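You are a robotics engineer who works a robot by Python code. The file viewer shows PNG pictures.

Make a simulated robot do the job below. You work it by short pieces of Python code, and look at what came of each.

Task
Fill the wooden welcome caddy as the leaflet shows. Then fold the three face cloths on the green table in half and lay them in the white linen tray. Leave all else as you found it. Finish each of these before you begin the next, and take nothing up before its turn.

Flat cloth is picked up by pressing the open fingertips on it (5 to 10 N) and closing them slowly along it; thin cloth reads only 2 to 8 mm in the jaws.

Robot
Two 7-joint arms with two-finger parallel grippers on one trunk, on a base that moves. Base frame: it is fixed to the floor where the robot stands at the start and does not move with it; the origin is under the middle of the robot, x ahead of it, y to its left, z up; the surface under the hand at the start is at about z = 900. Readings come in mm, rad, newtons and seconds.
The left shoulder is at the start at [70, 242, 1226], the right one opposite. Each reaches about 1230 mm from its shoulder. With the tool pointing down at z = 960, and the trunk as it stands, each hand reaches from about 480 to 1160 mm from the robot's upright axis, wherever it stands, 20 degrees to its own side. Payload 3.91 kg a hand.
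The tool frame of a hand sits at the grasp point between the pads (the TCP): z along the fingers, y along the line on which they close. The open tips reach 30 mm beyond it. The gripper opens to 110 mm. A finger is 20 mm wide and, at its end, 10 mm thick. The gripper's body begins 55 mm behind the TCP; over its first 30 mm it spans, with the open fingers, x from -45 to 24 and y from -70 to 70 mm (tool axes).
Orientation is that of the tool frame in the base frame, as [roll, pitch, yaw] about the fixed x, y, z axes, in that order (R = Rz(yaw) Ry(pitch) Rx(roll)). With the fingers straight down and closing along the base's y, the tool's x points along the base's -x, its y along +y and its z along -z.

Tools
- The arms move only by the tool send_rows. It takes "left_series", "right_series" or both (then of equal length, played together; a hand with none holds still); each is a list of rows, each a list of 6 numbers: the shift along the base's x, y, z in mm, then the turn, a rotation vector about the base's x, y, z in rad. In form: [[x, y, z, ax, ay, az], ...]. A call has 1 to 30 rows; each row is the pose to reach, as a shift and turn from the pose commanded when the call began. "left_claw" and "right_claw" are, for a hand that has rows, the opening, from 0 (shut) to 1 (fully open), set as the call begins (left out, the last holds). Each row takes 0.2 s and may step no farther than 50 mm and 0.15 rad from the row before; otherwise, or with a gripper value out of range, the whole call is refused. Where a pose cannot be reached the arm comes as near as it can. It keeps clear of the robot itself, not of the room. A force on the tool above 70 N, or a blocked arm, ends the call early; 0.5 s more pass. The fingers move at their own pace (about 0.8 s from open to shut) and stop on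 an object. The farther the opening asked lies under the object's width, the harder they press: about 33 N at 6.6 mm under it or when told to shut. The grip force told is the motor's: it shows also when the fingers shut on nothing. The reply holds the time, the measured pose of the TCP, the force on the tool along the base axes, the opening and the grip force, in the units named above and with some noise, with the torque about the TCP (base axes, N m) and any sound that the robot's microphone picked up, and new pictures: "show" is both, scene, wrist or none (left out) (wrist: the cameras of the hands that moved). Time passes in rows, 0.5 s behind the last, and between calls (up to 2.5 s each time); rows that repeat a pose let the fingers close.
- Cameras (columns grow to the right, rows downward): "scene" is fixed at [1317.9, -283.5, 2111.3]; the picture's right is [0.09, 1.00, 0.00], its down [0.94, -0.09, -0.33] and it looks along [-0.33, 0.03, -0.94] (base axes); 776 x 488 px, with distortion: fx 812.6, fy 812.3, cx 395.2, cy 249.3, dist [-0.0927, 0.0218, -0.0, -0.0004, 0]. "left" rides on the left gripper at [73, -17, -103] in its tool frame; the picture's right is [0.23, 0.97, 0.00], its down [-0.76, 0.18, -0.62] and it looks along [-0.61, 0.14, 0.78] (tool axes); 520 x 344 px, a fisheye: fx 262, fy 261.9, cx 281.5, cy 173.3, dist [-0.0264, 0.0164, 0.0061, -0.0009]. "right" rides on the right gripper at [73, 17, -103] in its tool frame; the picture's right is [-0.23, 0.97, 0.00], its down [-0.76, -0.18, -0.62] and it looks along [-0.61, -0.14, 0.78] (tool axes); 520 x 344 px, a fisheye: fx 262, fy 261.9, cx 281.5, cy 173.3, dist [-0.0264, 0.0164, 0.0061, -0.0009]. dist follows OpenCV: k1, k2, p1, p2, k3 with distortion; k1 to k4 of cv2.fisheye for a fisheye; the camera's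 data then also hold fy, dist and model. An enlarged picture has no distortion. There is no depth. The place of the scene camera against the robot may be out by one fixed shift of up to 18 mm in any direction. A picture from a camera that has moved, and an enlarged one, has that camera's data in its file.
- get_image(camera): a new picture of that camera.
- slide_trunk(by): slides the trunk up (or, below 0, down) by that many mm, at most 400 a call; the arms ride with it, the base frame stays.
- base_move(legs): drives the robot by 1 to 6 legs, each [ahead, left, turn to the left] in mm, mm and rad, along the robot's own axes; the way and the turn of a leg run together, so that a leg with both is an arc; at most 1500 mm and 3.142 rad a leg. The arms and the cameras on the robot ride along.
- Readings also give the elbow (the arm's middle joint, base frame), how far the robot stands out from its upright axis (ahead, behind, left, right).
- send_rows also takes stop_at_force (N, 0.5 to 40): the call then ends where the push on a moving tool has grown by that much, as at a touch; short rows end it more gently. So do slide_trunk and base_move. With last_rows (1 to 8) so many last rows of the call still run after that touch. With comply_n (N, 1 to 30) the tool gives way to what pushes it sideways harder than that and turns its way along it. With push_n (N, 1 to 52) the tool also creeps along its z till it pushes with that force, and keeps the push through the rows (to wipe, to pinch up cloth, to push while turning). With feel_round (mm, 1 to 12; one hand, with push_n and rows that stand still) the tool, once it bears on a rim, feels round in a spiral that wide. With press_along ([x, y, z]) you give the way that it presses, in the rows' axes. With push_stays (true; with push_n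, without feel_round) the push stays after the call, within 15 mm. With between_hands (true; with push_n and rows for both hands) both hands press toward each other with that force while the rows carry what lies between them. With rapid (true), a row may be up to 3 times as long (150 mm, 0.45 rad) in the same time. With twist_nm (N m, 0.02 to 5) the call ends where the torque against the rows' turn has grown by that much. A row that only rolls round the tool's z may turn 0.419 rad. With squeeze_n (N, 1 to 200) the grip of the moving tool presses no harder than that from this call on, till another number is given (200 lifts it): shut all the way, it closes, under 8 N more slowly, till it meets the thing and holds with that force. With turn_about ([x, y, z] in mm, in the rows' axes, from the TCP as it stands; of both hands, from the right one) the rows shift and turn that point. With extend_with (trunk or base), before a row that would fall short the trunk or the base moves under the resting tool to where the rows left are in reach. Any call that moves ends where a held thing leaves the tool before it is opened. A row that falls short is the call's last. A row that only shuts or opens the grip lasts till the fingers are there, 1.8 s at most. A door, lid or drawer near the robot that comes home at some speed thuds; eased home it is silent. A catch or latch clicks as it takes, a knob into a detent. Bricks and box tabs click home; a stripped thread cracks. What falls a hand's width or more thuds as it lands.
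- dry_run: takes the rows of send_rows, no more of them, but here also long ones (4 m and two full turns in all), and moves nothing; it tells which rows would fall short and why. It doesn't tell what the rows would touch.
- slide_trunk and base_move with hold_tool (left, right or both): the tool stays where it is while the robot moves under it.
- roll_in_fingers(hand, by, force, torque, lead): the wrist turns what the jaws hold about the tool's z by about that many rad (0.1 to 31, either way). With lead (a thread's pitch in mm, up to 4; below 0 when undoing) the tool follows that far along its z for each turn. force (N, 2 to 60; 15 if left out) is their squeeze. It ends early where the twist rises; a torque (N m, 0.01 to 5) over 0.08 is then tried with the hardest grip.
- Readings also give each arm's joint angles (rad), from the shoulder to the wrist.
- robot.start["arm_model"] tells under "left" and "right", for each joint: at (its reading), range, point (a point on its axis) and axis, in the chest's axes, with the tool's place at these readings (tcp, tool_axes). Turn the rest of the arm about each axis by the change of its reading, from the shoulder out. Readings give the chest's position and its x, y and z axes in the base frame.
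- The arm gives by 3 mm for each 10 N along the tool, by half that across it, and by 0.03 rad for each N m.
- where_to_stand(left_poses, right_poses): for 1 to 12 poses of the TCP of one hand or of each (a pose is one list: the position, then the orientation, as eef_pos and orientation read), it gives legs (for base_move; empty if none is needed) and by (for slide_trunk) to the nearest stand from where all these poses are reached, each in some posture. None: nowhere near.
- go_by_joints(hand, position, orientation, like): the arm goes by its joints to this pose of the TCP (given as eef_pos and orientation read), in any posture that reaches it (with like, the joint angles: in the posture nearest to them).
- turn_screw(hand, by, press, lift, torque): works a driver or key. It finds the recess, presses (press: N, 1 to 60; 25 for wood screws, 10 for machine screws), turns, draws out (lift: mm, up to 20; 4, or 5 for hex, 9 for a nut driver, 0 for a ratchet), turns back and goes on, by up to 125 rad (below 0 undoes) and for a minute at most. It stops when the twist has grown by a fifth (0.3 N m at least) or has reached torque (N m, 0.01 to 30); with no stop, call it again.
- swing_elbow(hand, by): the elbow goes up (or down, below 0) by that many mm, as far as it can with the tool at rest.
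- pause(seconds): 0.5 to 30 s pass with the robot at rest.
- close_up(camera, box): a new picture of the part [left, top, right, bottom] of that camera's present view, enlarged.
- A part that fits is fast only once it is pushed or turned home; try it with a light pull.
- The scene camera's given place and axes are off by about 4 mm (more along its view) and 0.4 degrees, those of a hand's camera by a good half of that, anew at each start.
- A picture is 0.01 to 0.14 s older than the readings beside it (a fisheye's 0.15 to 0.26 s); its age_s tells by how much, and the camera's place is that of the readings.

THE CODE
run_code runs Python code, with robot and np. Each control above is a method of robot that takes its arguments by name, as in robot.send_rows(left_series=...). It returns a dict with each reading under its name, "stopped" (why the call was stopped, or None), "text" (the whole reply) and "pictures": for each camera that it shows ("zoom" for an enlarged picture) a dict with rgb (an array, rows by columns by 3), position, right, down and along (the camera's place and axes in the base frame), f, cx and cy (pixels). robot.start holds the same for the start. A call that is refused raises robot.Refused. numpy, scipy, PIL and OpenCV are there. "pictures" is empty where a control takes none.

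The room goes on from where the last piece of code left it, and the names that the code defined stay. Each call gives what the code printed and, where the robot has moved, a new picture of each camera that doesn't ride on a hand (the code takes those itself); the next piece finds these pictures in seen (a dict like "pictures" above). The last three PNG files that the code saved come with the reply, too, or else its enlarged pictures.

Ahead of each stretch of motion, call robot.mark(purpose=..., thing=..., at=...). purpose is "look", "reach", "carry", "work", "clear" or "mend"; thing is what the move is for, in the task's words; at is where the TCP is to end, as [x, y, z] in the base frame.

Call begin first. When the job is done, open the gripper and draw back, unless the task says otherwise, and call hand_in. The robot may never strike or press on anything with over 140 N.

Request:
begin()

```text
The code runs in /workdir/runs/start0.
clock: 0.0
left_eef_pos: [806.0, 150.1, 1001.4]
left_orientation: [3.14, -0.002, -3.14]
left_force: [0.0, 0.0, 0.0]
left_ft_torque: [0.0, 0.0, 0.0]
left_opening: 110.0
left_finger_force: 0.0
left_joint angles: [1.347, 0.681, -1.318, 1.73, 1.41, -1.702, 1.018]
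left_elbow: [504.0, 555.0, 1137.0]
right_eef_pos: [656.4, -597.6, 1042.1]
right_orientation: [-3.142, -0.002, 3.142]
right_force: [0.0, 0.0, 0.0]
right_ft_torque: [0.0, 0.0, 0.0]
right_opening: 110.0
right_finger_force: 0.1
right_joint angles: [0.904, 1.391, -0.796, 1.878, 1.496, -1.71, 0.436]
right_elbow: [182.0, -770.0, 1171.0]
trunk travel left (down, up): [-671.0, 269.0]
robot x, y, heading: [-1.1, -0.1, -0.006]
stands out: [860.0, 270.0, 640.0, 860.0]
chest position: [10.6, -3.2, 1225.1]
chest axes: [[1.0, 0.0001, -0.0087], [-0.0001, 1.0, 0.0026], [0.0087, -0.0026, 1.0]]
at 0 s; pictures: scene
```

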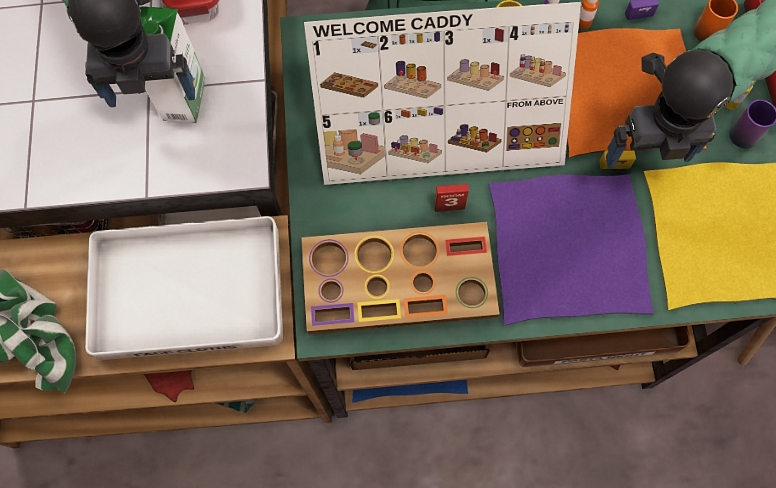

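```python
from PIL import Image
import json
def save(p, name, s=1):
    im = Image.fromarray(np.asarray(p['rgb']).astype(np.uint8))
    if s!=1: im = im.resize((int(im.width*s), int(im.height*s)), Image.LANCZOS)
    im.save(name); return name
print(robot.start.keys())
print({k:v for k,v in robot.start['pictures']['scene'].items() if k!='rgb'})
r = robot.close_up(camera='scene', box=[300,0,590,190])
print(r['text']); print({k:v for k,v in r['pictures']['zoom'].items() if k!='rgb'}, r['pictures']['zoom']['rgb'].shape)
save(r['pictures']['zoom'],'z1.png')
r = robot.get_image(camera='left'); L0=r['pictures']['left']; save(L0,'l.png',2)
print({k:v for k,v in L0.items() if k!='rgb'})
r = robot.get_image(camera='right'); R0=r['pictures']['right']; save(R0,'r.png',2)
```

```text
dict_keys(['stopped', 'text', 'clock', 'left_eef_pos', 'left_orientation', 'left_force', 'left_ft_torque', 'left_opening', 'left_finger_force', 'left_joint angles', 'left_elbow', 'right_eef_pos', 'right_orientation', 'right_force', 'right_ft_torque', 'right_opening', 'right_finger_force', 'right_joint angles', 'right_elbow', 'trunk travel left (down, up)', 'robot x, y, heading', 'stands out', 'chest position', 'chest axes', 'pictures', 'arm_model'])
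{'position': array([1317.9, -283.5, 2111.3]), 'right': array([0.09  , 0.9959, 0.    ]), 'down': array([ 0.9405, -0.085 , -0.329 ]), 'along': array([-0.3277,  0.0296, -0.9443]), 'f': 812.6, 'cx': 395.2, 'cy': 249.3, 'fy': 812.3, 'dist': array([-0.0927,  0.0218, -0.    , -0.0004,  0.    ]), 'model': 'radial', 'age_s': 0.024}
2.52 times; it has an f, cx and cy of its own
{'position': array([1317.9, -283.5, 2111.3]), 'right': array([0.09  , 0.9959, 0.    ]), 'down': array([ 0.9405, -0.085 , -0.329 ]), 'along': array([-0.3277,  0.0296, -0.9443]), 'f': 2046.2, 'cx': 260.1, 'cy': 636.9, 'age_s': 0.024} (487, 776, 3)
{'position': array([ 731.5,  133.4, 1103.7]), 'right': array([-0.2285,  0.9735,  0.0025]), 'down': array([0.7633, 0.1775, 0.6212]), 'along': array([ 0.6043,  0.1439, -0.7836]), 'f': 262.0, 'cx': 281.5, 'cy': 173.3, 'fy': 261.9, 'dist': array([-0.0264,  0.0164,  0.0061, -0.0009]), 'model': 'fisheye', 'age_s': 0.169}
at 0 s; pictures: z1.png, l.png, r.png
```

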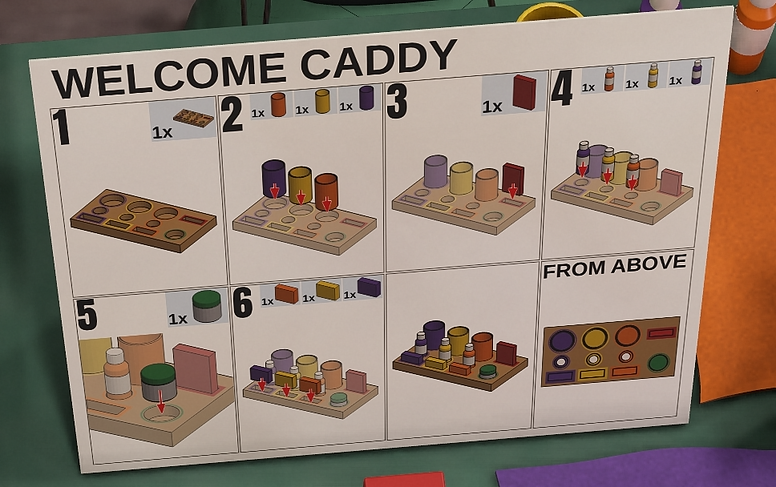

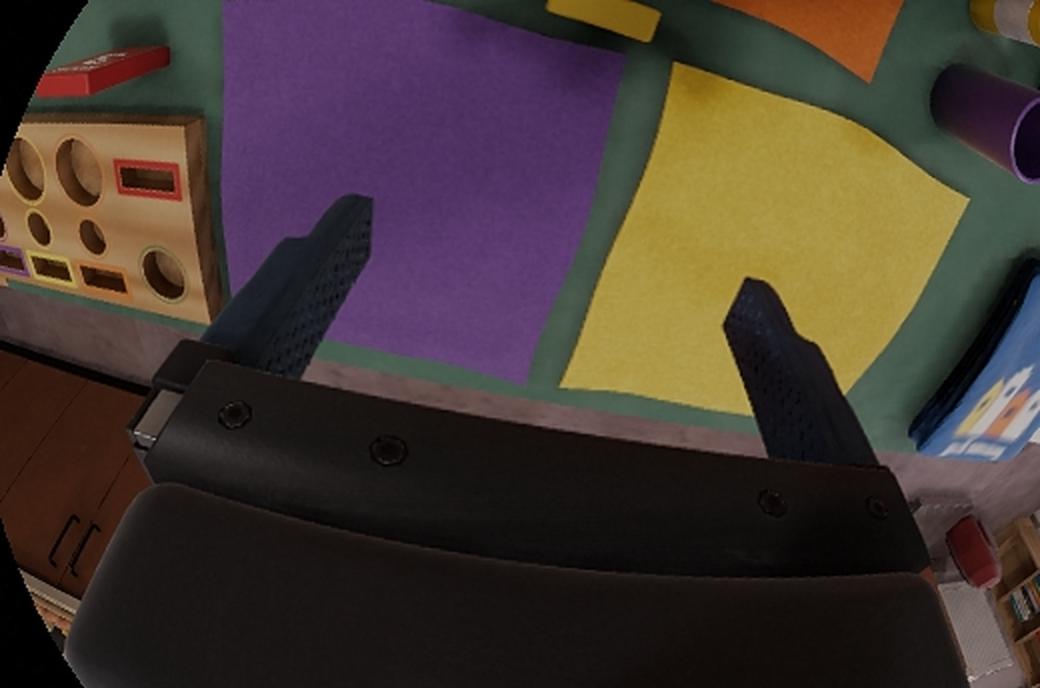

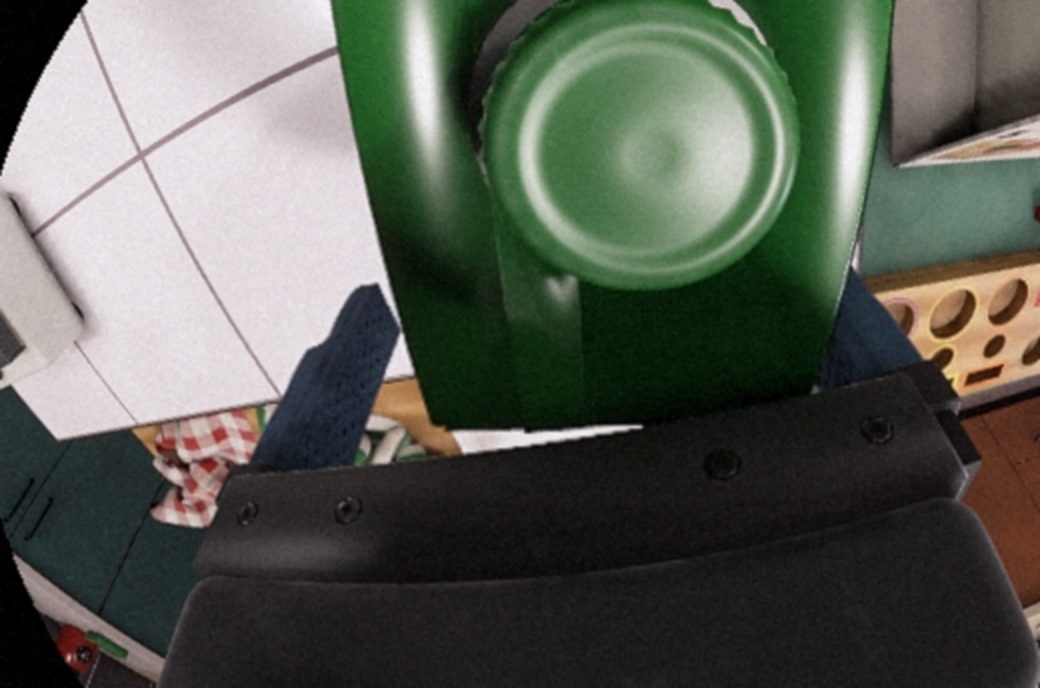

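```python
def zoom(box, name, cam='scene'):
    r = robot.close_up(camera=cam, box=box); p=r['pictures']['zoom']; save(p,name); return p
zoom([305,20,450,112],'z1.png'); zoom([440,10,585,102],'z2.png'); zoom([315,95,460,187],'z3.png')
```

```text
at 0 s; pictures: z1.png, z2.png, z3.png
```

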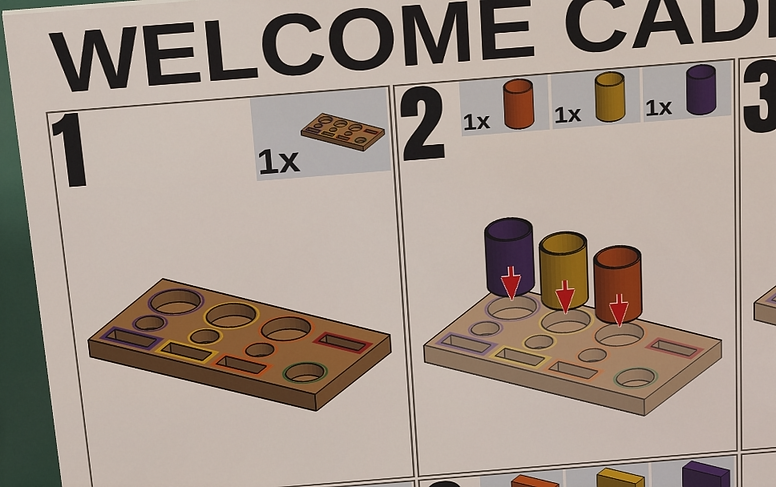

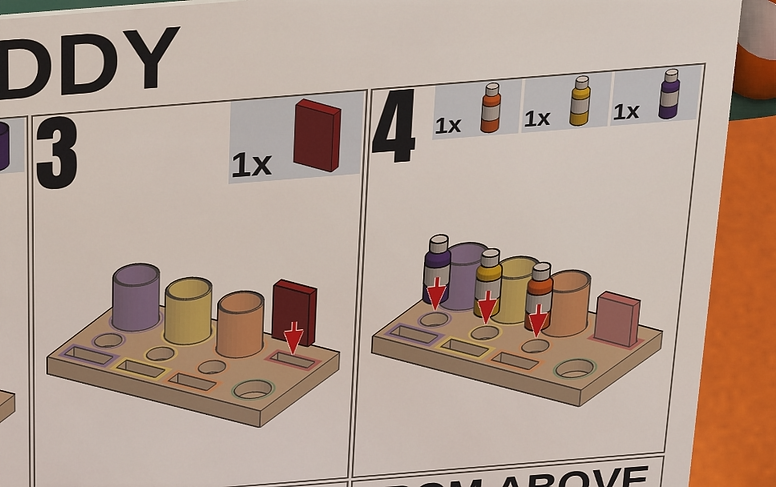

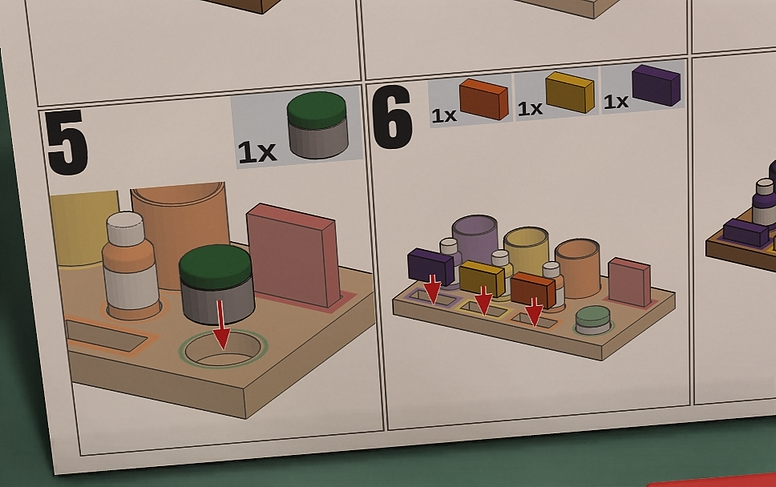

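```python
zoom([440,90,585,182],'z1.png'); Zc=zoom([290,180,520,340],'z2.png'); Zp=zoom([480,0,776,186],'z3.png')
```

```text
at 0 s; pictures: z1.png, z2.png, z3.png
```

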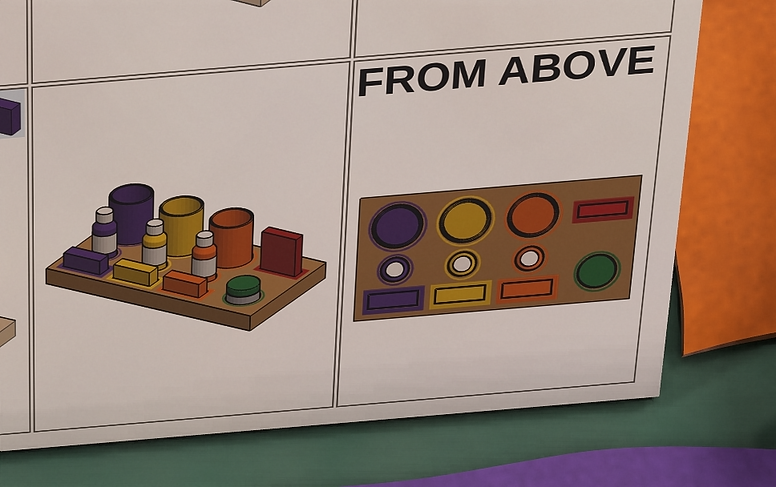

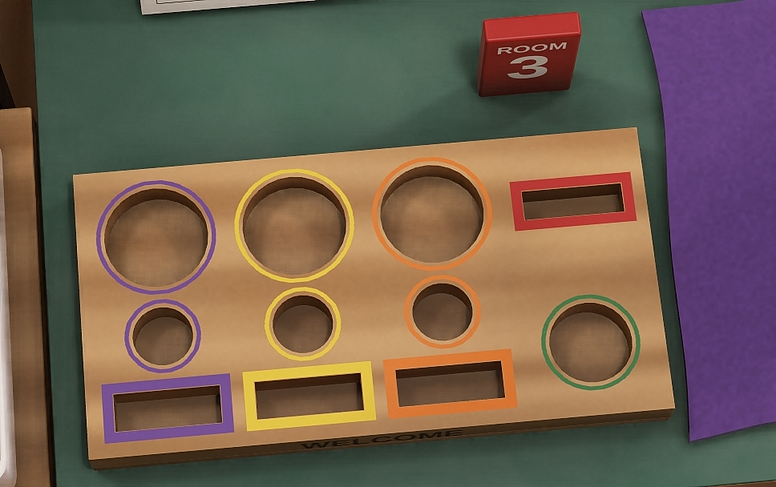

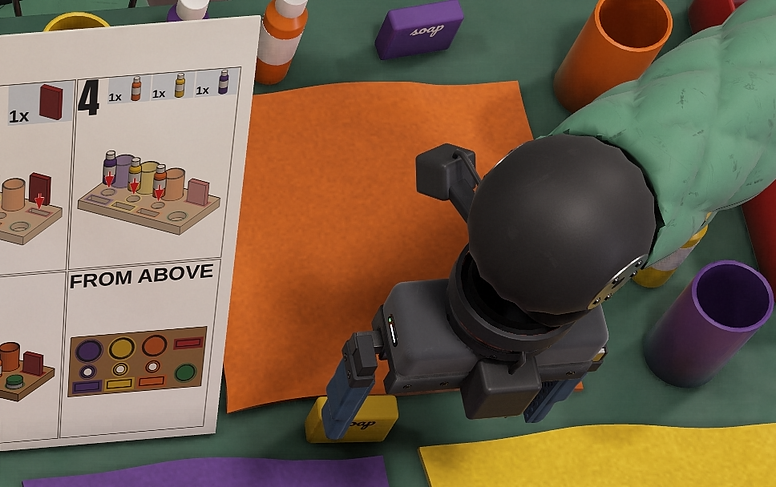

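```python
import cv2
from scipy.spatial.transform import Rotation as Rot
from scipy.optimize import least_squares
np.set_printoptions(precision=1, suppress=True, linewidth=150)
def camR(p): return np.array([p['right'],p['down'],p['along']],float)
def ray(p,u,v):
    fx=p['f']; fy=p.get('fy',fx); K=np.array([[fx,0,p['cx']],[0,fy,p['cy']],[0,0,1.]])
    m=p.get('model')
    if m=='fisheye':
        xd=(u-p['cx'])/fx; yd=(v-p['cy'])/fy; td=np.hypot(xd,yd); k=p['dist']; t=td
        for _ in range(30):
            f=t*(1+k[0]*t**2+k[1]*t**4+k[2]*t**6+k[3]*t**8)-td
            df=1+3*k[0]*t**2+5*k[1]*t**4+7*k[2]*t**6+9*k[3]*t**8
            t-=f/df
        d=np.array([np.sin(t)*xd/max(td,1e-9),np.sin(t)*yd/max(td,1e-9),np.cos(t)])
    elif m=='radial':
        q=cv2.undistortPoints(np.array([[[u,v]]],float),K,np.array(p['dist'],float))[0,0]; d=np.array([q[0],q[1],1])
    else: d=np.array([(u-p['cx'])/fx,(v-p['cy'])/fy,1])
    d=camR(p).T@d
    return np.array(p['position'],float), d/np.linalg.norm(d)
def proj(p,X):
    X=np.atleast_2d(np.array(X,float)); c=(X-np.array(p['position']))@camR(p).T
    fx=p['f']; fy=p.get('fy',fx); m=p.get('model')
    if m=='fisheye':
        r=np.hypot(c[:,0],c[:,1]); t=np.arctan2(r,c[:,2]); k=p['dist']
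        td=t*(1+k[0]*t**2+k[1]*t**4+k[2]*t**6+k[3]*t**8); x=td*c[:,0]/np.maximum(r,1e-9); y=td*c[:,1]/np.maximum(r,1e-9)
    else:
        x=c[:,0]/c[:,2]; y=c[:,1]/c[:,2]
        if m=='radial':
            k1,k2,p1,p2,k3=p['dist']; r2=x*x+y*y; s=1+k1*r2+k2*r2**2+k3*r2**3
            x,y=x*s+2*p1*x*y+p2*(r2+2*x*x), y*s+p1*(r2+2*y*y)+2*p2*x*y
    return np.stack([fx*x+p['cx'],fy*y+p['cy']],1)
def onz(p,u,v,z):
    o,d=ray(p,u,v); return o+d*(z-o[2])/d[2]
def tri(*obs):
    A=np.zeros((3,3)); b=np.zeros(3); rs=[ray(*o) for o in obs]
    for o,d in rs:
        M=np.eye(3)-np.outer(d,d); A+=M; b+=M@o
    X=np.linalg.solve(A,b)
    return X,[round(float(np.linalg.norm(np.cross(X-o,d))),1) for o,d in rs]
S0=robot.start['pictures']['scene']
h=lambda u,v:((u+.5)/2-.5,(v+.5)/2-.5)
for s,l in [((644,170),(673,62)),((668,309),(560,386)),((630,174),(626,57)),((653,313),(527,383)),((702,148),(871,83)),((486,222),(188,117)),((499,315),(209,322))]:
    print(s,tri((S0,*s),(L0,*h(*l))))
print(robot.start['arm_model']['left'])
```

```text
(644, 170) (array([752.8, 207.8, 801.2]), [5.7, 5.7])
(668, 309) (array([1009.3,  201.3,  797.1]), [5.3, 5.3])
(630, 174) (array([758.1, 180.8, 802.5]), [5.7, 5.7])
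(653, 313) (array([1013.2,  174.9,  796. ]), [5.1, 5.1])
(702, 148) (array([715.8, 333. , 793.1]), [0.1, 0.1])
(486, 222) (array([828.4, -86.9, 816.4]), [5.6, 5.6])
(499, 315) (array([994.1, -88.9, 819.2]), [6.9, 6.9])
{'at': [1.34827, 0.68033, -1.3186, 1.72945, 1.41058, -1.70152, 1.01753], 'range': [[-1.15192, 2.96706], [-0.40143, 2.56563], [-2.56563, 2.56563], [0.03491, 2.51327], [-2.86234, 2.86234], [-2.00713, 2.00713], [-3.00197, 3.00197]], 'point': [[59.4, 159.0, 0.9], [59.4, 245.7, 0.6], [182.6, 347.6, -26.4], [494.2, 557.7, -85.2], [609.0, 441.8, -68.0], [785.5, 155.8, -20.0], [786.4, 155.6, -75.0]], 'axis': [[0.0, -1.0, 0.0026], [0.2123, 0.0025, 0.9772], [-0.7596, -0.6286, 0.1666], [-0.0521, -0.1965, -0.9791], [-0.52, 0.8424, -0.1414], [-0.8499, -0.5267, -0.012], [-0.0161, 0.0032, 0.9999]], 'slides': [False, False, False, False, False, False, False], 'tcp': [788.5, 155.2, -210.0], 'tool_axes': [[-0.9999, -0.0015, -0.0161], [-0.0015, 1.0, -0.0032], [0.0161, -0.0032, -0.9999]]}
at 0 s; pictures: none, as the robot has not moved
```

```python
for n,uv,z in [('leaf BL',(324,184),800),('leaf BR',(565,166),800),('table FL',(296,360),800),('table BL',(280,17),800),('table FR',(775,318),800),
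  ('caddy',(302,236),822),('caddy',(486,222),822),('caddy',(499,315),822),('caddy',(307,330),822),
  ('pur',(490,183),801),('pur',(630,174),801),('pur',(653,313),801),('pur',(505,324),801),('yel',(644,170),801),('yel',(668,309),801),('or',(567,157),801),('or',(702,148),801),('or',(678,30),801),
  ('tray',(89,230),800),('tray',(277,216),800),('tray',(283,345),800),('tray',(86,358),800)]:
    print(n,onz(S0,*uv,z))
for z in (950,980,1000,1020,1040):
    a=onz(S0,305,21,z); b=onz(S0,581,3,z); print(z,a,b,np.linalg.norm(a-b), np.linalg.norm(a-onz(S0,324,184,800)))
print(np.linalg.norm(onz(S0,324,184,800)-onz(S0,565,166,800)))
zoom([630,0,776,92],'z1.png'); zoom([0,0,300,190],'z2.png'); zoom([0,180,330,400],'z3.png')
```

```text
leaf BL [ 730.3 -356.3  800. ]
leaf BR [733.5  73.1 800. ]
table FL [1039.3 -421.3  800. ]
table BL [ 372.9 -419.9  800. ]
table FR [1043.6  387.6  800. ]
caddy [ 832.5 -398.   822. ]
caddy [835.4 -84.7 822. ]
caddy [999.3 -84.  822. ]
caddy [ 996.1 -398.5  822. ]
pur [755. -65. 801.]
pur [759.4 186.8 801. ]
pur [1015.   178.4  801. ]
pur [1010.3  -72.8  801. ]
yel [753.8 213.6 801. ]
yel [1010.5  205.4  801. ]
or [716.7  79.3 801. ]
or [719.5 329.2 801. ]
or [467.2 339.6 801. ]
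tray [ 779.2 -771.4  800. ]
tray [ 783.3 -441.4  800. ]
tray [1012.4 -441.3  800. ]
tray [1006.7 -769.4  800. ]
950 [ 493.3 -362.3  950. ] [497.2 111.2 950. ] 473.54199460227954 280.544104081109
980 [ 514.6 -360.3  980. ] [518.4 101.  980. ] 461.30892835060604 280.9643609991403
1000 [ 528.8 -358.9 1000. ] [ 532.5   94.2 1000. ] 453.15355084949044 283.91392105846444
1020 [ 543.  -357.5 1020. ] [ 546.7   87.4 1020. ] 444.99817334837473 288.9296040379279
1040 [ 557.2 -356.2 1040. ] [ 560.8   80.6 1040. ] 436.84279584725914 295.90636476395827
429.3580172470248
at 0 s; pictures: z1.png, z2.png, z3.png
```

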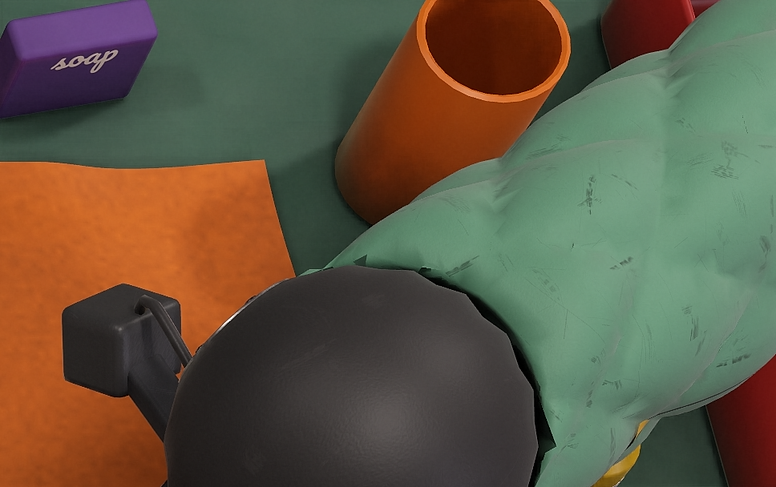

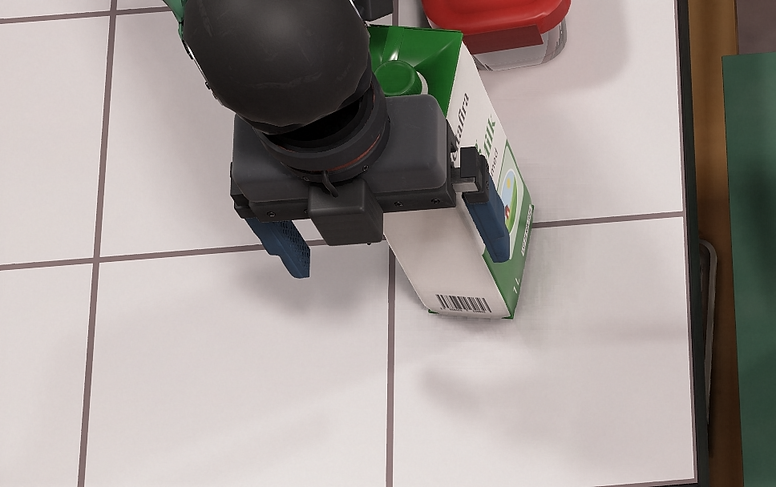

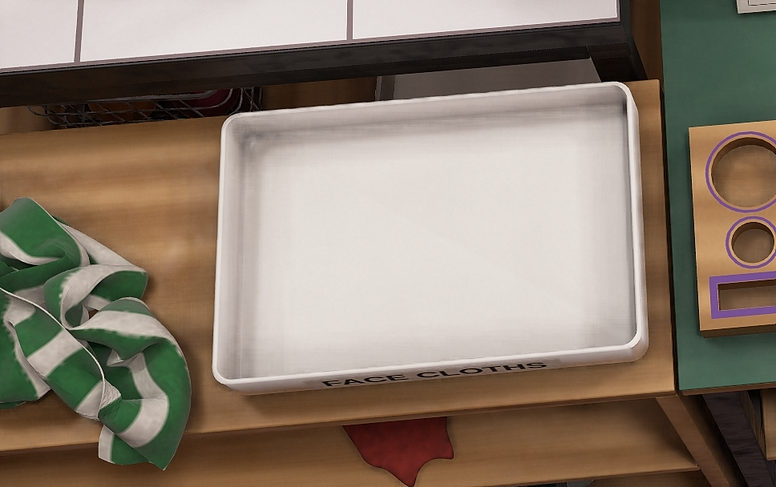

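```python
for n,uv,z in [('purple cup base',(690,350),800),('orange cup base',(590,80),800),('or bottle base',(270,70),800),('pur soap',(420,50),800),('yel soap',(352,435),800),('yel bottle',(650,270),800)]:
    print(n,onz(Zp,*uv,z))
for z in (880,890,900,910,920):
    print(z,'purple top',onz(Zp,731,297,z),'orange top',onz(Zp,633,20,z),'yellow top',onz(Zp,77,32,z),'pur bottle',onz(Zp,190,0,z))
a=zoom([400,0,520,130],'z1.png','right'); b=zoom([400,0,520,130],'z2.png','left'); c=zoom([0,0,150,180],'z3.png','left')
r=robot.dry_run(left_series=[[60,-500,-100,0,0,0]]); print(r)
```

```text
purple cup base [697.1 420.4 800. ]
orange cup base [468.2 398.7 800. ]
or bottle base [437.8 161.  800. ]
pur soap [430.5 276.7 800. ]
yel soap [741.2 168.  800. ]
yel bottle [630.9 406.7 800. ]
880 purple top [698.1 414.5 880. ] orange top [473.4 398.6 880. ] yellow top [447.8   2.5 880. ] pur bottle [428.2  86.7 880. ]
890 purple top [703.1 408.8 890. ] orange top [480.3 393.  890. ] yellow top [454.9   0.2 890. ] pur bottle [435.5  83.7 890. ]
900 purple top [708.2 403.2 900. ] orange top [487.2 387.5 900. ] yellow top [461.9  -2.1 900. ] pur bottle [442.7  80.7 900. ]
910 purple top [713.2 397.5 910. ] orange top [494.  381.9 910. ] yellow top [469.   -4.4 910. ] pur bottle [449.9  77.7 910. ]
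920 purple top [718.2 391.8 920. ] orange top [500.9 376.4 920. ] yellow top [476.1  -6.8 920. ] pur bottle [457.1  74.7 920. ]
{'stopped': None, 'text': 'every row is in reach', 'every row is in reach': '', 'pictures': {}}
at 0 s; pictures: scene, z1.png, z2.png, z3.png
```

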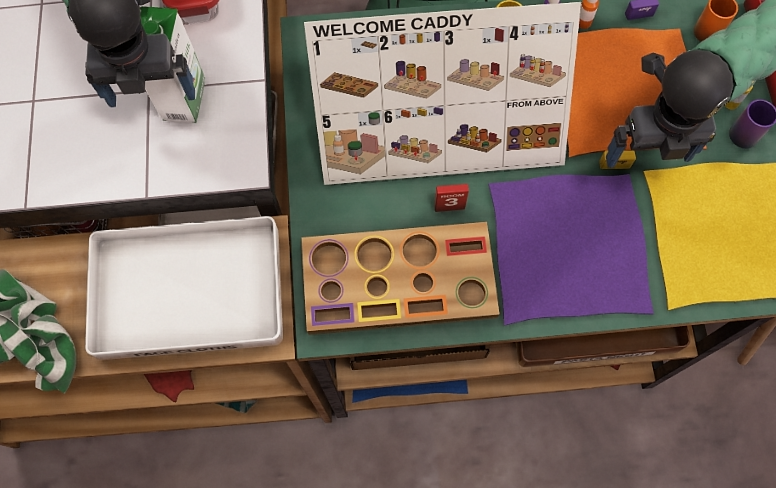

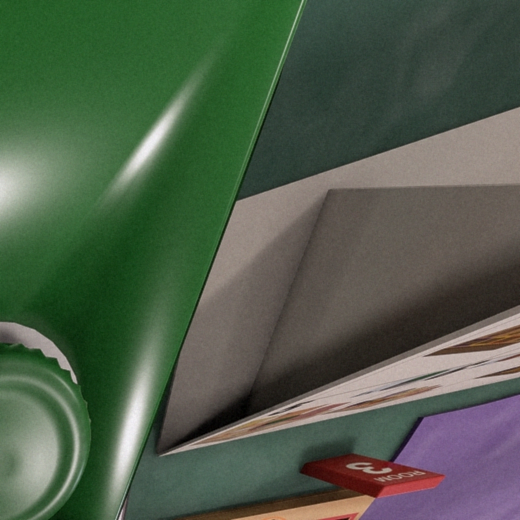

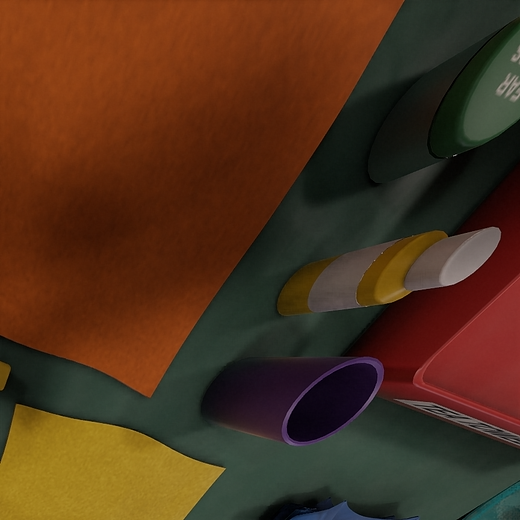

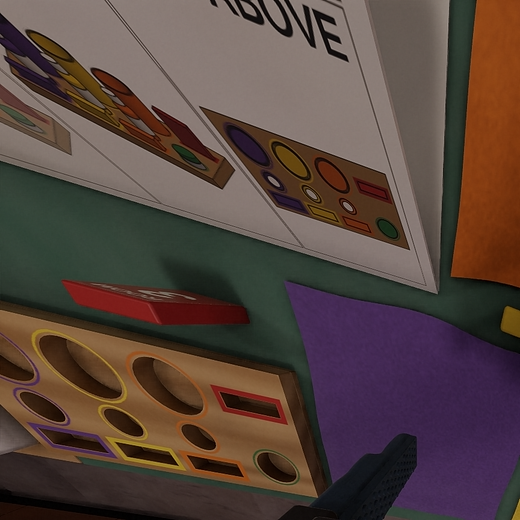

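```python
def info(p): return {k:(np.round(v,3) if isinstance(v,np.ndarray) else v) for k,v in p.items() if k!='rgb'}, p['rgb'].shape
print(info(a)); print(info(b)); print(info(c))
Lb,Lc,Ra=b,c,a
def zoomb(box,name,cam,g=1.0,s=1):
    r = robot.close_up(camera=cam, box=box); p=r['pictures']['zoom']
    im=(255*(np.asarray(p['rgb'])/255.)**g).astype(np.uint8)
    im=Image.fromarray(im)
    if s!=1: im=im.resize((int(im.width*s),int(im.height*s)),Image.LANCZOS)
    im.save(name); return p
Ld=zoomb([380,0,520,60],'z1.png','left',0.6,1.5); print(info(Ld))
Le=zoomb([100,0,500,40],'z2.png','left',0.6,1.5); print(info(Le))
Rb=zoomb([440,0,520,200],'z3.png','right',0.7,1.5); print(info(Rb))
```

```text
({'position': array([ 584.1, -581.4, 1144.4]), 'right': array([ 0.2,  1. , -0. ]), 'down': array([ 0.8, -0.2,  0.6]), 'along': array([ 0.6, -0.1, -0.8]), 'f': 264.8, 'cx': -48.0, 'cy': 567.6, 'age_s': 0.211}, (520, 520, 3))
({'position': array([ 731.5,  133.4, 1103.7]), 'right': array([-0.2,  1. ,  0. ]), 'down': array([0.8, 0.2, 0.6]), 'along': array([ 0.6,  0.1, -0.8]), 'f': 264.8, 'cx': -48.0, 'cy': 567.6, 'age_s': 0.169}, (520, 520, 3))
({'position': array([ 731.5,  133.4, 1103.7]), 'right': array([-0.2,  1. ,  0. ]), 'down': array([0.8, 0.2, 0.6]), 'along': array([ 0.6,  0.1, -0.8]), 'f': 237.6, 'cx': 509.3, 'cy': 509.3, 'age_s': 0.169}, (520, 520, 3))
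({'position': array([ 731.5,  133.4, 1103.7]), 'right': array([-0.2,  1. ,  0. ]), 'down': array([0.8, 0.2, 0.6]), 'along': array([ 0.6,  0.1, -0.8]), 'f': 302.7, 'cx': -129.5, 'cy': 649.1, 'age_s': 0.169}, (520, 520, 3))
({'position': array([ 731.5,  133.4, 1103.7]), 'right': array([-0.2,  1. ,  0. ]), 'down': array([0.8, 0.2, 0.6]), 'along': array([ 0.6,  0.1, -0.8]), 'f': 211.4, 'cx': 220.0, 'cy': 438.2, 'age_s': 0.169}, (520, 520, 3))
({'position': array([ 584.1, -581.4, 1144.4]), 'right': array([ 0.2,  1. , -0. ]), 'down': array([ 0.8, -0.2,  0.6]), 'along': array([ 0.6, -0.1, -0.8]), 'f': 227.0, 'cx': 33.1, 'cy': 486.5, 'age_s': 0.211}, (520, 520, 3))
at 0 s; pictures: z1.png, z2.png, z3.png
```

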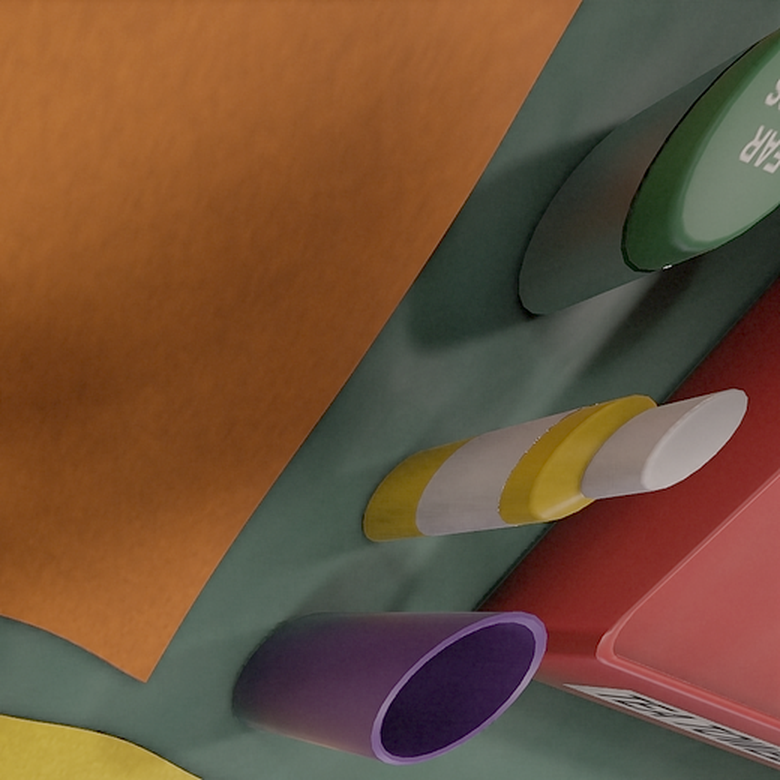

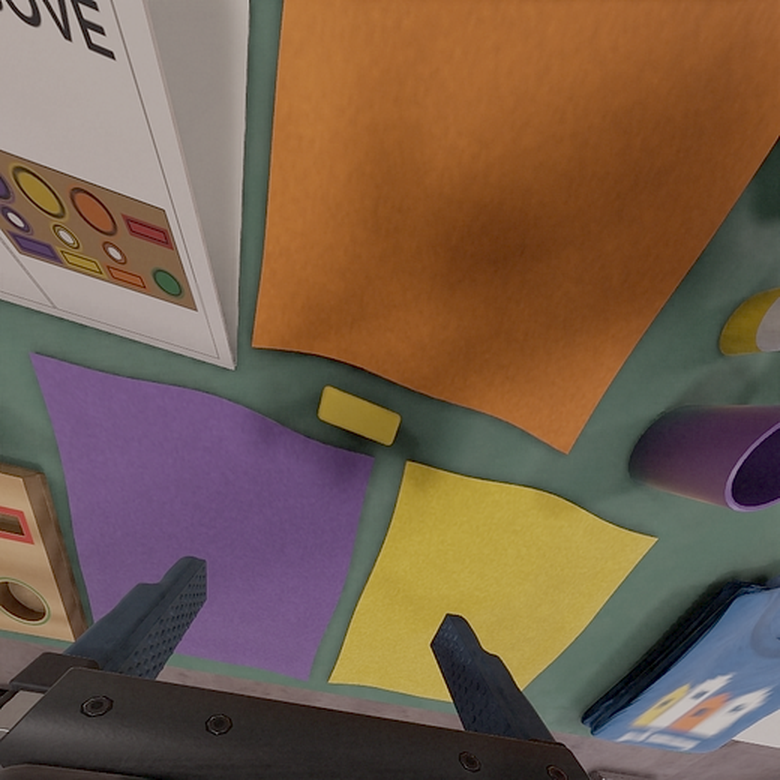

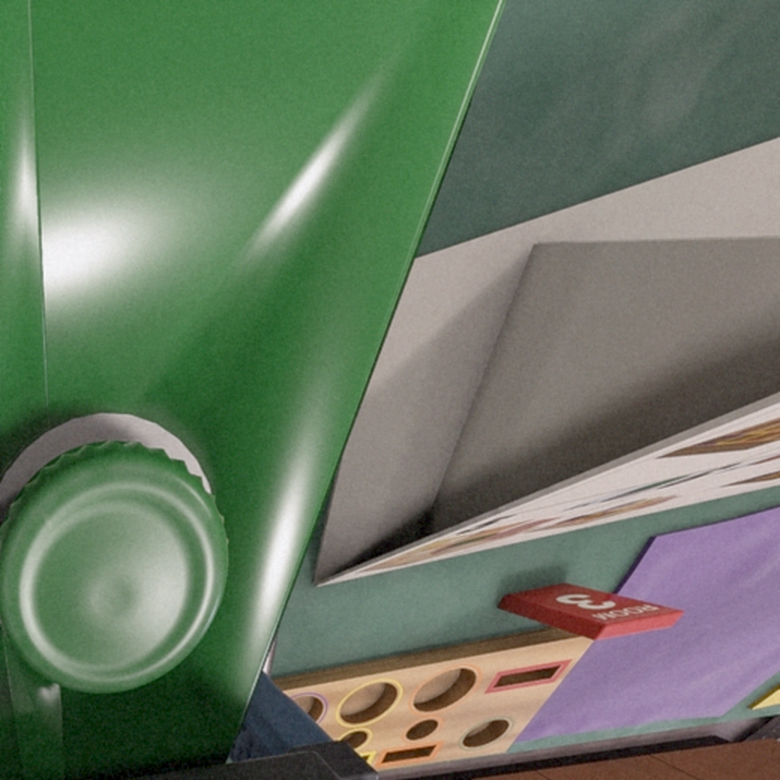

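```python
print('stand back edge',onz(Ra,240,198,801),onz(Ra,519,108,801),'front corner',onz(Ra,160,455,801))
Rc=zoomb([0,0,150,120],'z1.png','right',0.9,1.5); print(info(Rc))
Rd=zoomb([0,100,150,300],'z2.png','right',0.8,1.5); print(info(Rd))
Lf=zoomb([400,60,520,300],'z3.png','left',0.7,1.5); print(info(Lf))
print('jar base',onz(Lb,385,150,800),'yel bottle',onz(Lb,298,295,800),'pur cup',onz(Lb,235,400,800))
pi=np.pi
P=[[450,0,880,pi,0,pi],[470,400,880,pi,0,pi],[698,415,880,pi,0,pi],[975,-355,855,pi,0,pi],[870,-355,880,pi,0,pi/2],[430,85,880,pi,0,pi],[430,276,840,pi,0,pi]]
print(robot.where_to_stand(left_poses=P))
for q in P: print(q[:3],robot.where_to_stand(left_poses=[q])['text'])
```

```text
stand back edge [ 539.4 -338.8  801. ] [ 540.9 -166.   801. ] front corner [ 734.1 -352.5  801. ]
({'position': array([ 584.1, -581.4, 1144.4]), 'right': array([ 0.2,  1. , -0. ]), 'down': array([ 0.8, -0.2,  0.6]), 'along': array([ 0.6, -0.1, -0.8]), 'f': 271.3, 'cx': 581.6, 'cy': 581.6, 'age_s': 0.211}, (520, 520, 3))
({'position': array([ 584.1, -581.4, 1144.4]), 'right': array([ 0.2,  1. , -0. ]), 'down': array([ 0.8, -0.2,  0.6]), 'along': array([ 0.6, -0.1, -0.8]), 'f': 196.2, 'cx': 420.6, 'cy': 99.0, 'age_s': 0.211}, (520, 520, 3))
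({'position': array([ 731.5,  133.4, 1103.7]), 'right': array([-0.2,  1. ,  0. ]), 'down': array([0.8, 0.2, 0.6]), 'along': array([ 0.6,  0.1, -0.8]), 'f': 352.4, 'cx': -87.8, 'cy': 241.8, 'age_s': 0.169}, (520, 520, 3))
jar base [563.5 384.7 800. ] yel bottle [628.8 397.2 800. ] pur cup [699.7 410.7 800. ]
{'stopped': None, 'text': 'legs: [[75.0, -150.0, 0.0], [0.0, 0.0, -0.524]]\nby: 200.0', 'legs': [[75.0, -150.0, 0.0], [0.0, 0.0, -0.524]], 'by': 200.0, 'pictures': {}}
[450, 0, 880] legs: []
by: 0.0
[470, 400, 880] legs: []
by: 0.0
[698, 415, 880] legs: []
by: 0.0
[975, -355, 855] legs: [[75.0, -150.0, 0.0], [0.0, 0.0, -0.524]]
by: 0.0
[870, -355, 880] legs: [[75.0, -225.0, 0.0]]
by: 0.0
[430, 85, 880] legs: []
by: 0.0
[430, 276, 840] legs: []
by: 0.0
at 0 s; pictures: scene, z1.png, z2.png, z3.png
```

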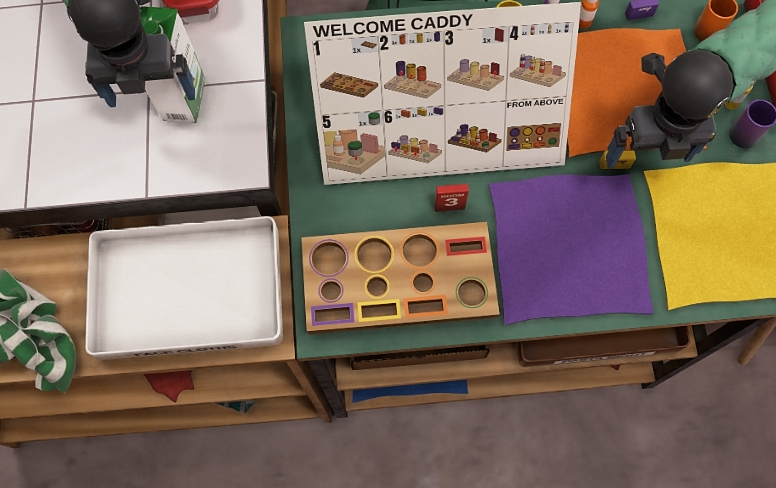

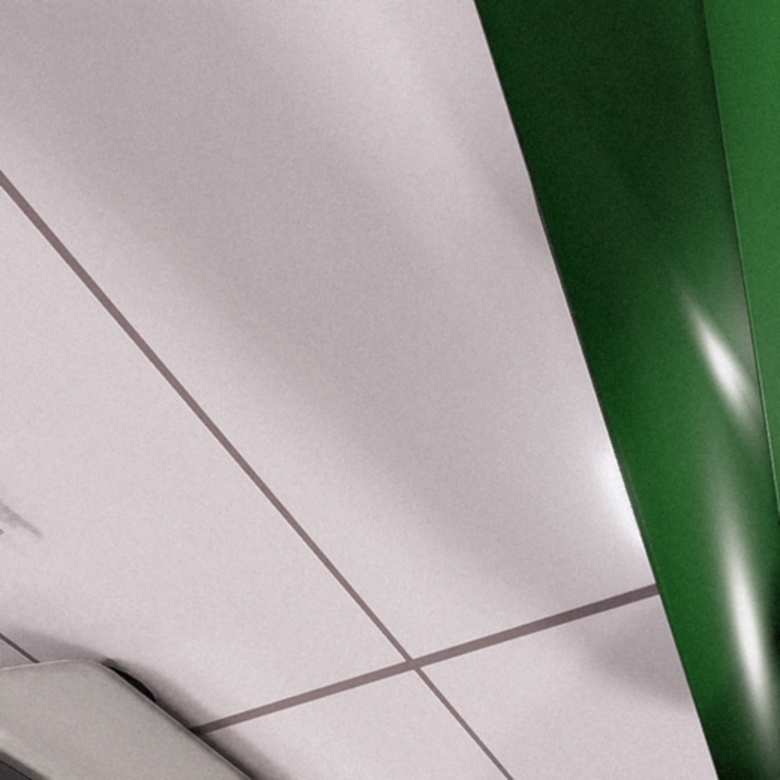

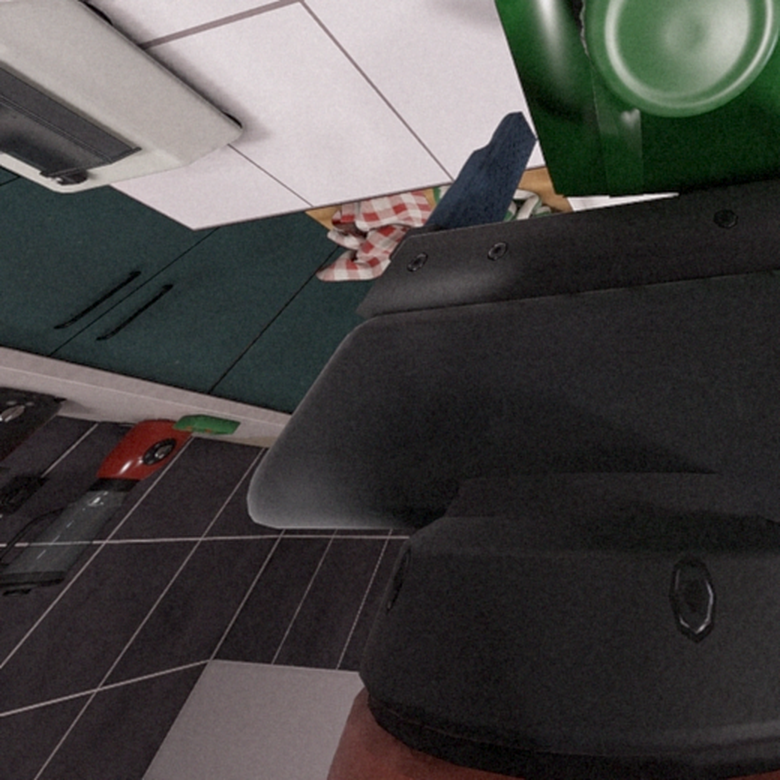

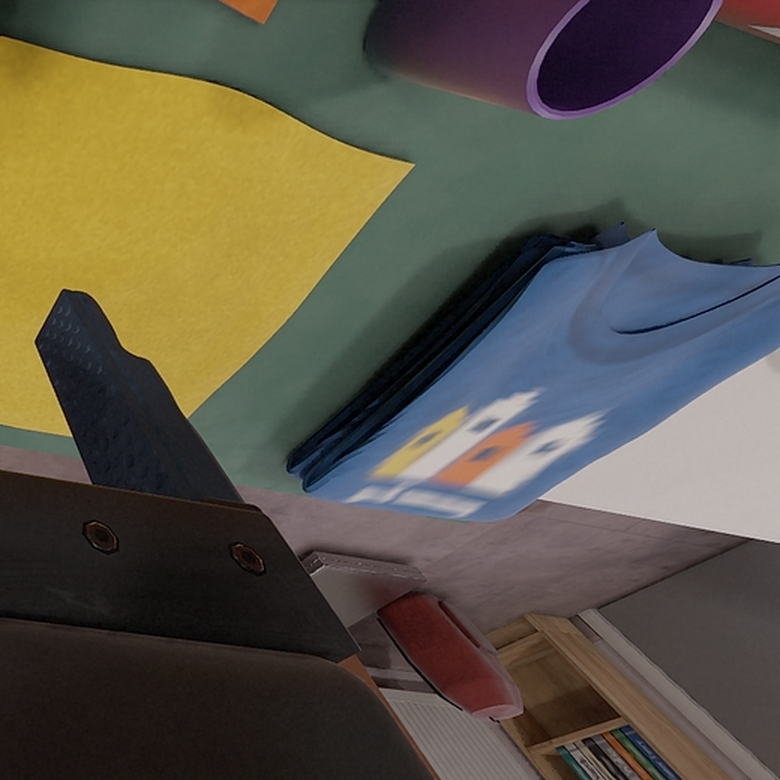

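```python
for uv in [(0,0),(200,0),(310,0),(0,200),(0,440)]: print(uv,onz(Rc,*uv,900))
for uv in [(160,85),(130,152),(0,120),(70,0)]: print(uv,onz(Rd,*uv,900))
for uv in [(270,187),(265,0),(0,212),(33,101),(147,94),(40,2),(147,197),(26,207)]: print(uv,onz(S0,*uv,900))
AM=robot.start['arm_model']
def fk(side,q):
    m=AM[side]; T=np.eye(4); pts=[]
    for i in range(7):
        a=np.array(m['axis'][i]); a=a/np.linalg.norm(a); p=np.array(m['point'][i])
        pts.append((T@np.r_[p,1])[:3])
        Rm=Rot.from_rotvec(a*(q[i]-m['at'][i])).as_matrix(); Ti=np.eye(4); Ti[:3,:3]=Rm; Ti[:3,3]=p-Rm@p
        T=T@Ti
    return (T@np.r_[m['tcp'],1])[:3], T[:3,:3]@np.array(m['tool_axes']).T, np.array(pts)
for s in ('left','right'):
    t,Rm,pts=fk(s,robot.start[s+'_joint angles']); C=np.array(robot.start['chest axes']).T; c=np.array(robot.start['chest position'])
    print(s,c+C@t,'\n',c+pts@C.T)
print(AM['right']['range'])
p0=np.array(robot.start['left_eef_pos'])
for tgt in [(975,-355,855),(975,-200,855),(870,-355,880),(870,-275,880),(870,-200,880)]:
    print(tgt, robot.dry_run(left_series=[list(np.array(tgt)-p0)+[0,0,0]])['text'])
```

```text
(0, 0) [ 408.1 -795.   900. ]
(200, 0) [ 427.5 -712.   900. ]
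(310, 0) [ 438.2 -666.3  900. ]
(0, 200) [ 442.6 -873.4  900. ]
(0, 440) [  521.6 -1053.    900. ]
(160, 85) [  657.  -1001.3   900. ]
(130, 152) [  771.8 -1229.    900. ]
(0, 120) [  651.5 -1348.    900. ]
(70, 0) [ 542.1 -980.8  900. ]
(270, 187) [ 772.3 -438.6  900. ]
(265, 0) [ 405.9 -435.   900. ]
(0, 212) [ 774.7 -885.   900. ]
(33, 101) [ 571.6 -842.9  900. ]
(147, 94) [ 578.7 -643.4  900. ]
(40, 2) [ 365.2 -845.4  900. ]
(147, 197) [ 771.2 -640.1  900. ]
(26, 207) [ 769.9 -841.4  900. ]
left [ 797.   153.1 1008.1] 
 [[  70.   155.8 1225.9]
 [  70.   242.5 1225.8]
 [ 192.8  344.6 1197.9]
 [ 503.7  555.1 1136.6]
 [ 618.7  439.2 1152.4]
 [ 795.7  153.1 1198.1]
 [ 796.1  153.1 1143.1]]
right [ 647.2 -594.1 1049. ] 
 [[  70.  -155.9 1225.9]
 [  69.9 -242.5 1225.9]
 [  92.8 -402.1 1207.9]
 [ 182.6 -769.9 1170.2]
 [ 341.9 -736.2 1190.4]
 [ 646.2 -593.8 1239. ]
 [ 646.5 -593.9 1184. ]]
[[-1.15192, 2.96706], [-0.40143, 2.56563], [-2.56563, 2.56563], [0.03491, 2.51327], [-2.86234, 2.86234], [-2.00713, 2.00713], [-3.00197, 3.00197]]
(975, -355, 855) left hand would fall short: row 1 (row 1: joint 2 at its end (1 is at the shoulder); short by 71.0 mm and 0.0 rad; no clear posture reaches the last pose from here; it does with the base 200.0 mm ahead and 0.0 to the left; with extend_with the robot looks for a place from which the rows are in reach)
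(975, -200, 855) every row is in reach
(870, -355, 880) every row is in reach
(870, -275, 880) every row is in reach
(870, -200, 880) every row is in reach
at 0 s; pictures: scene
```

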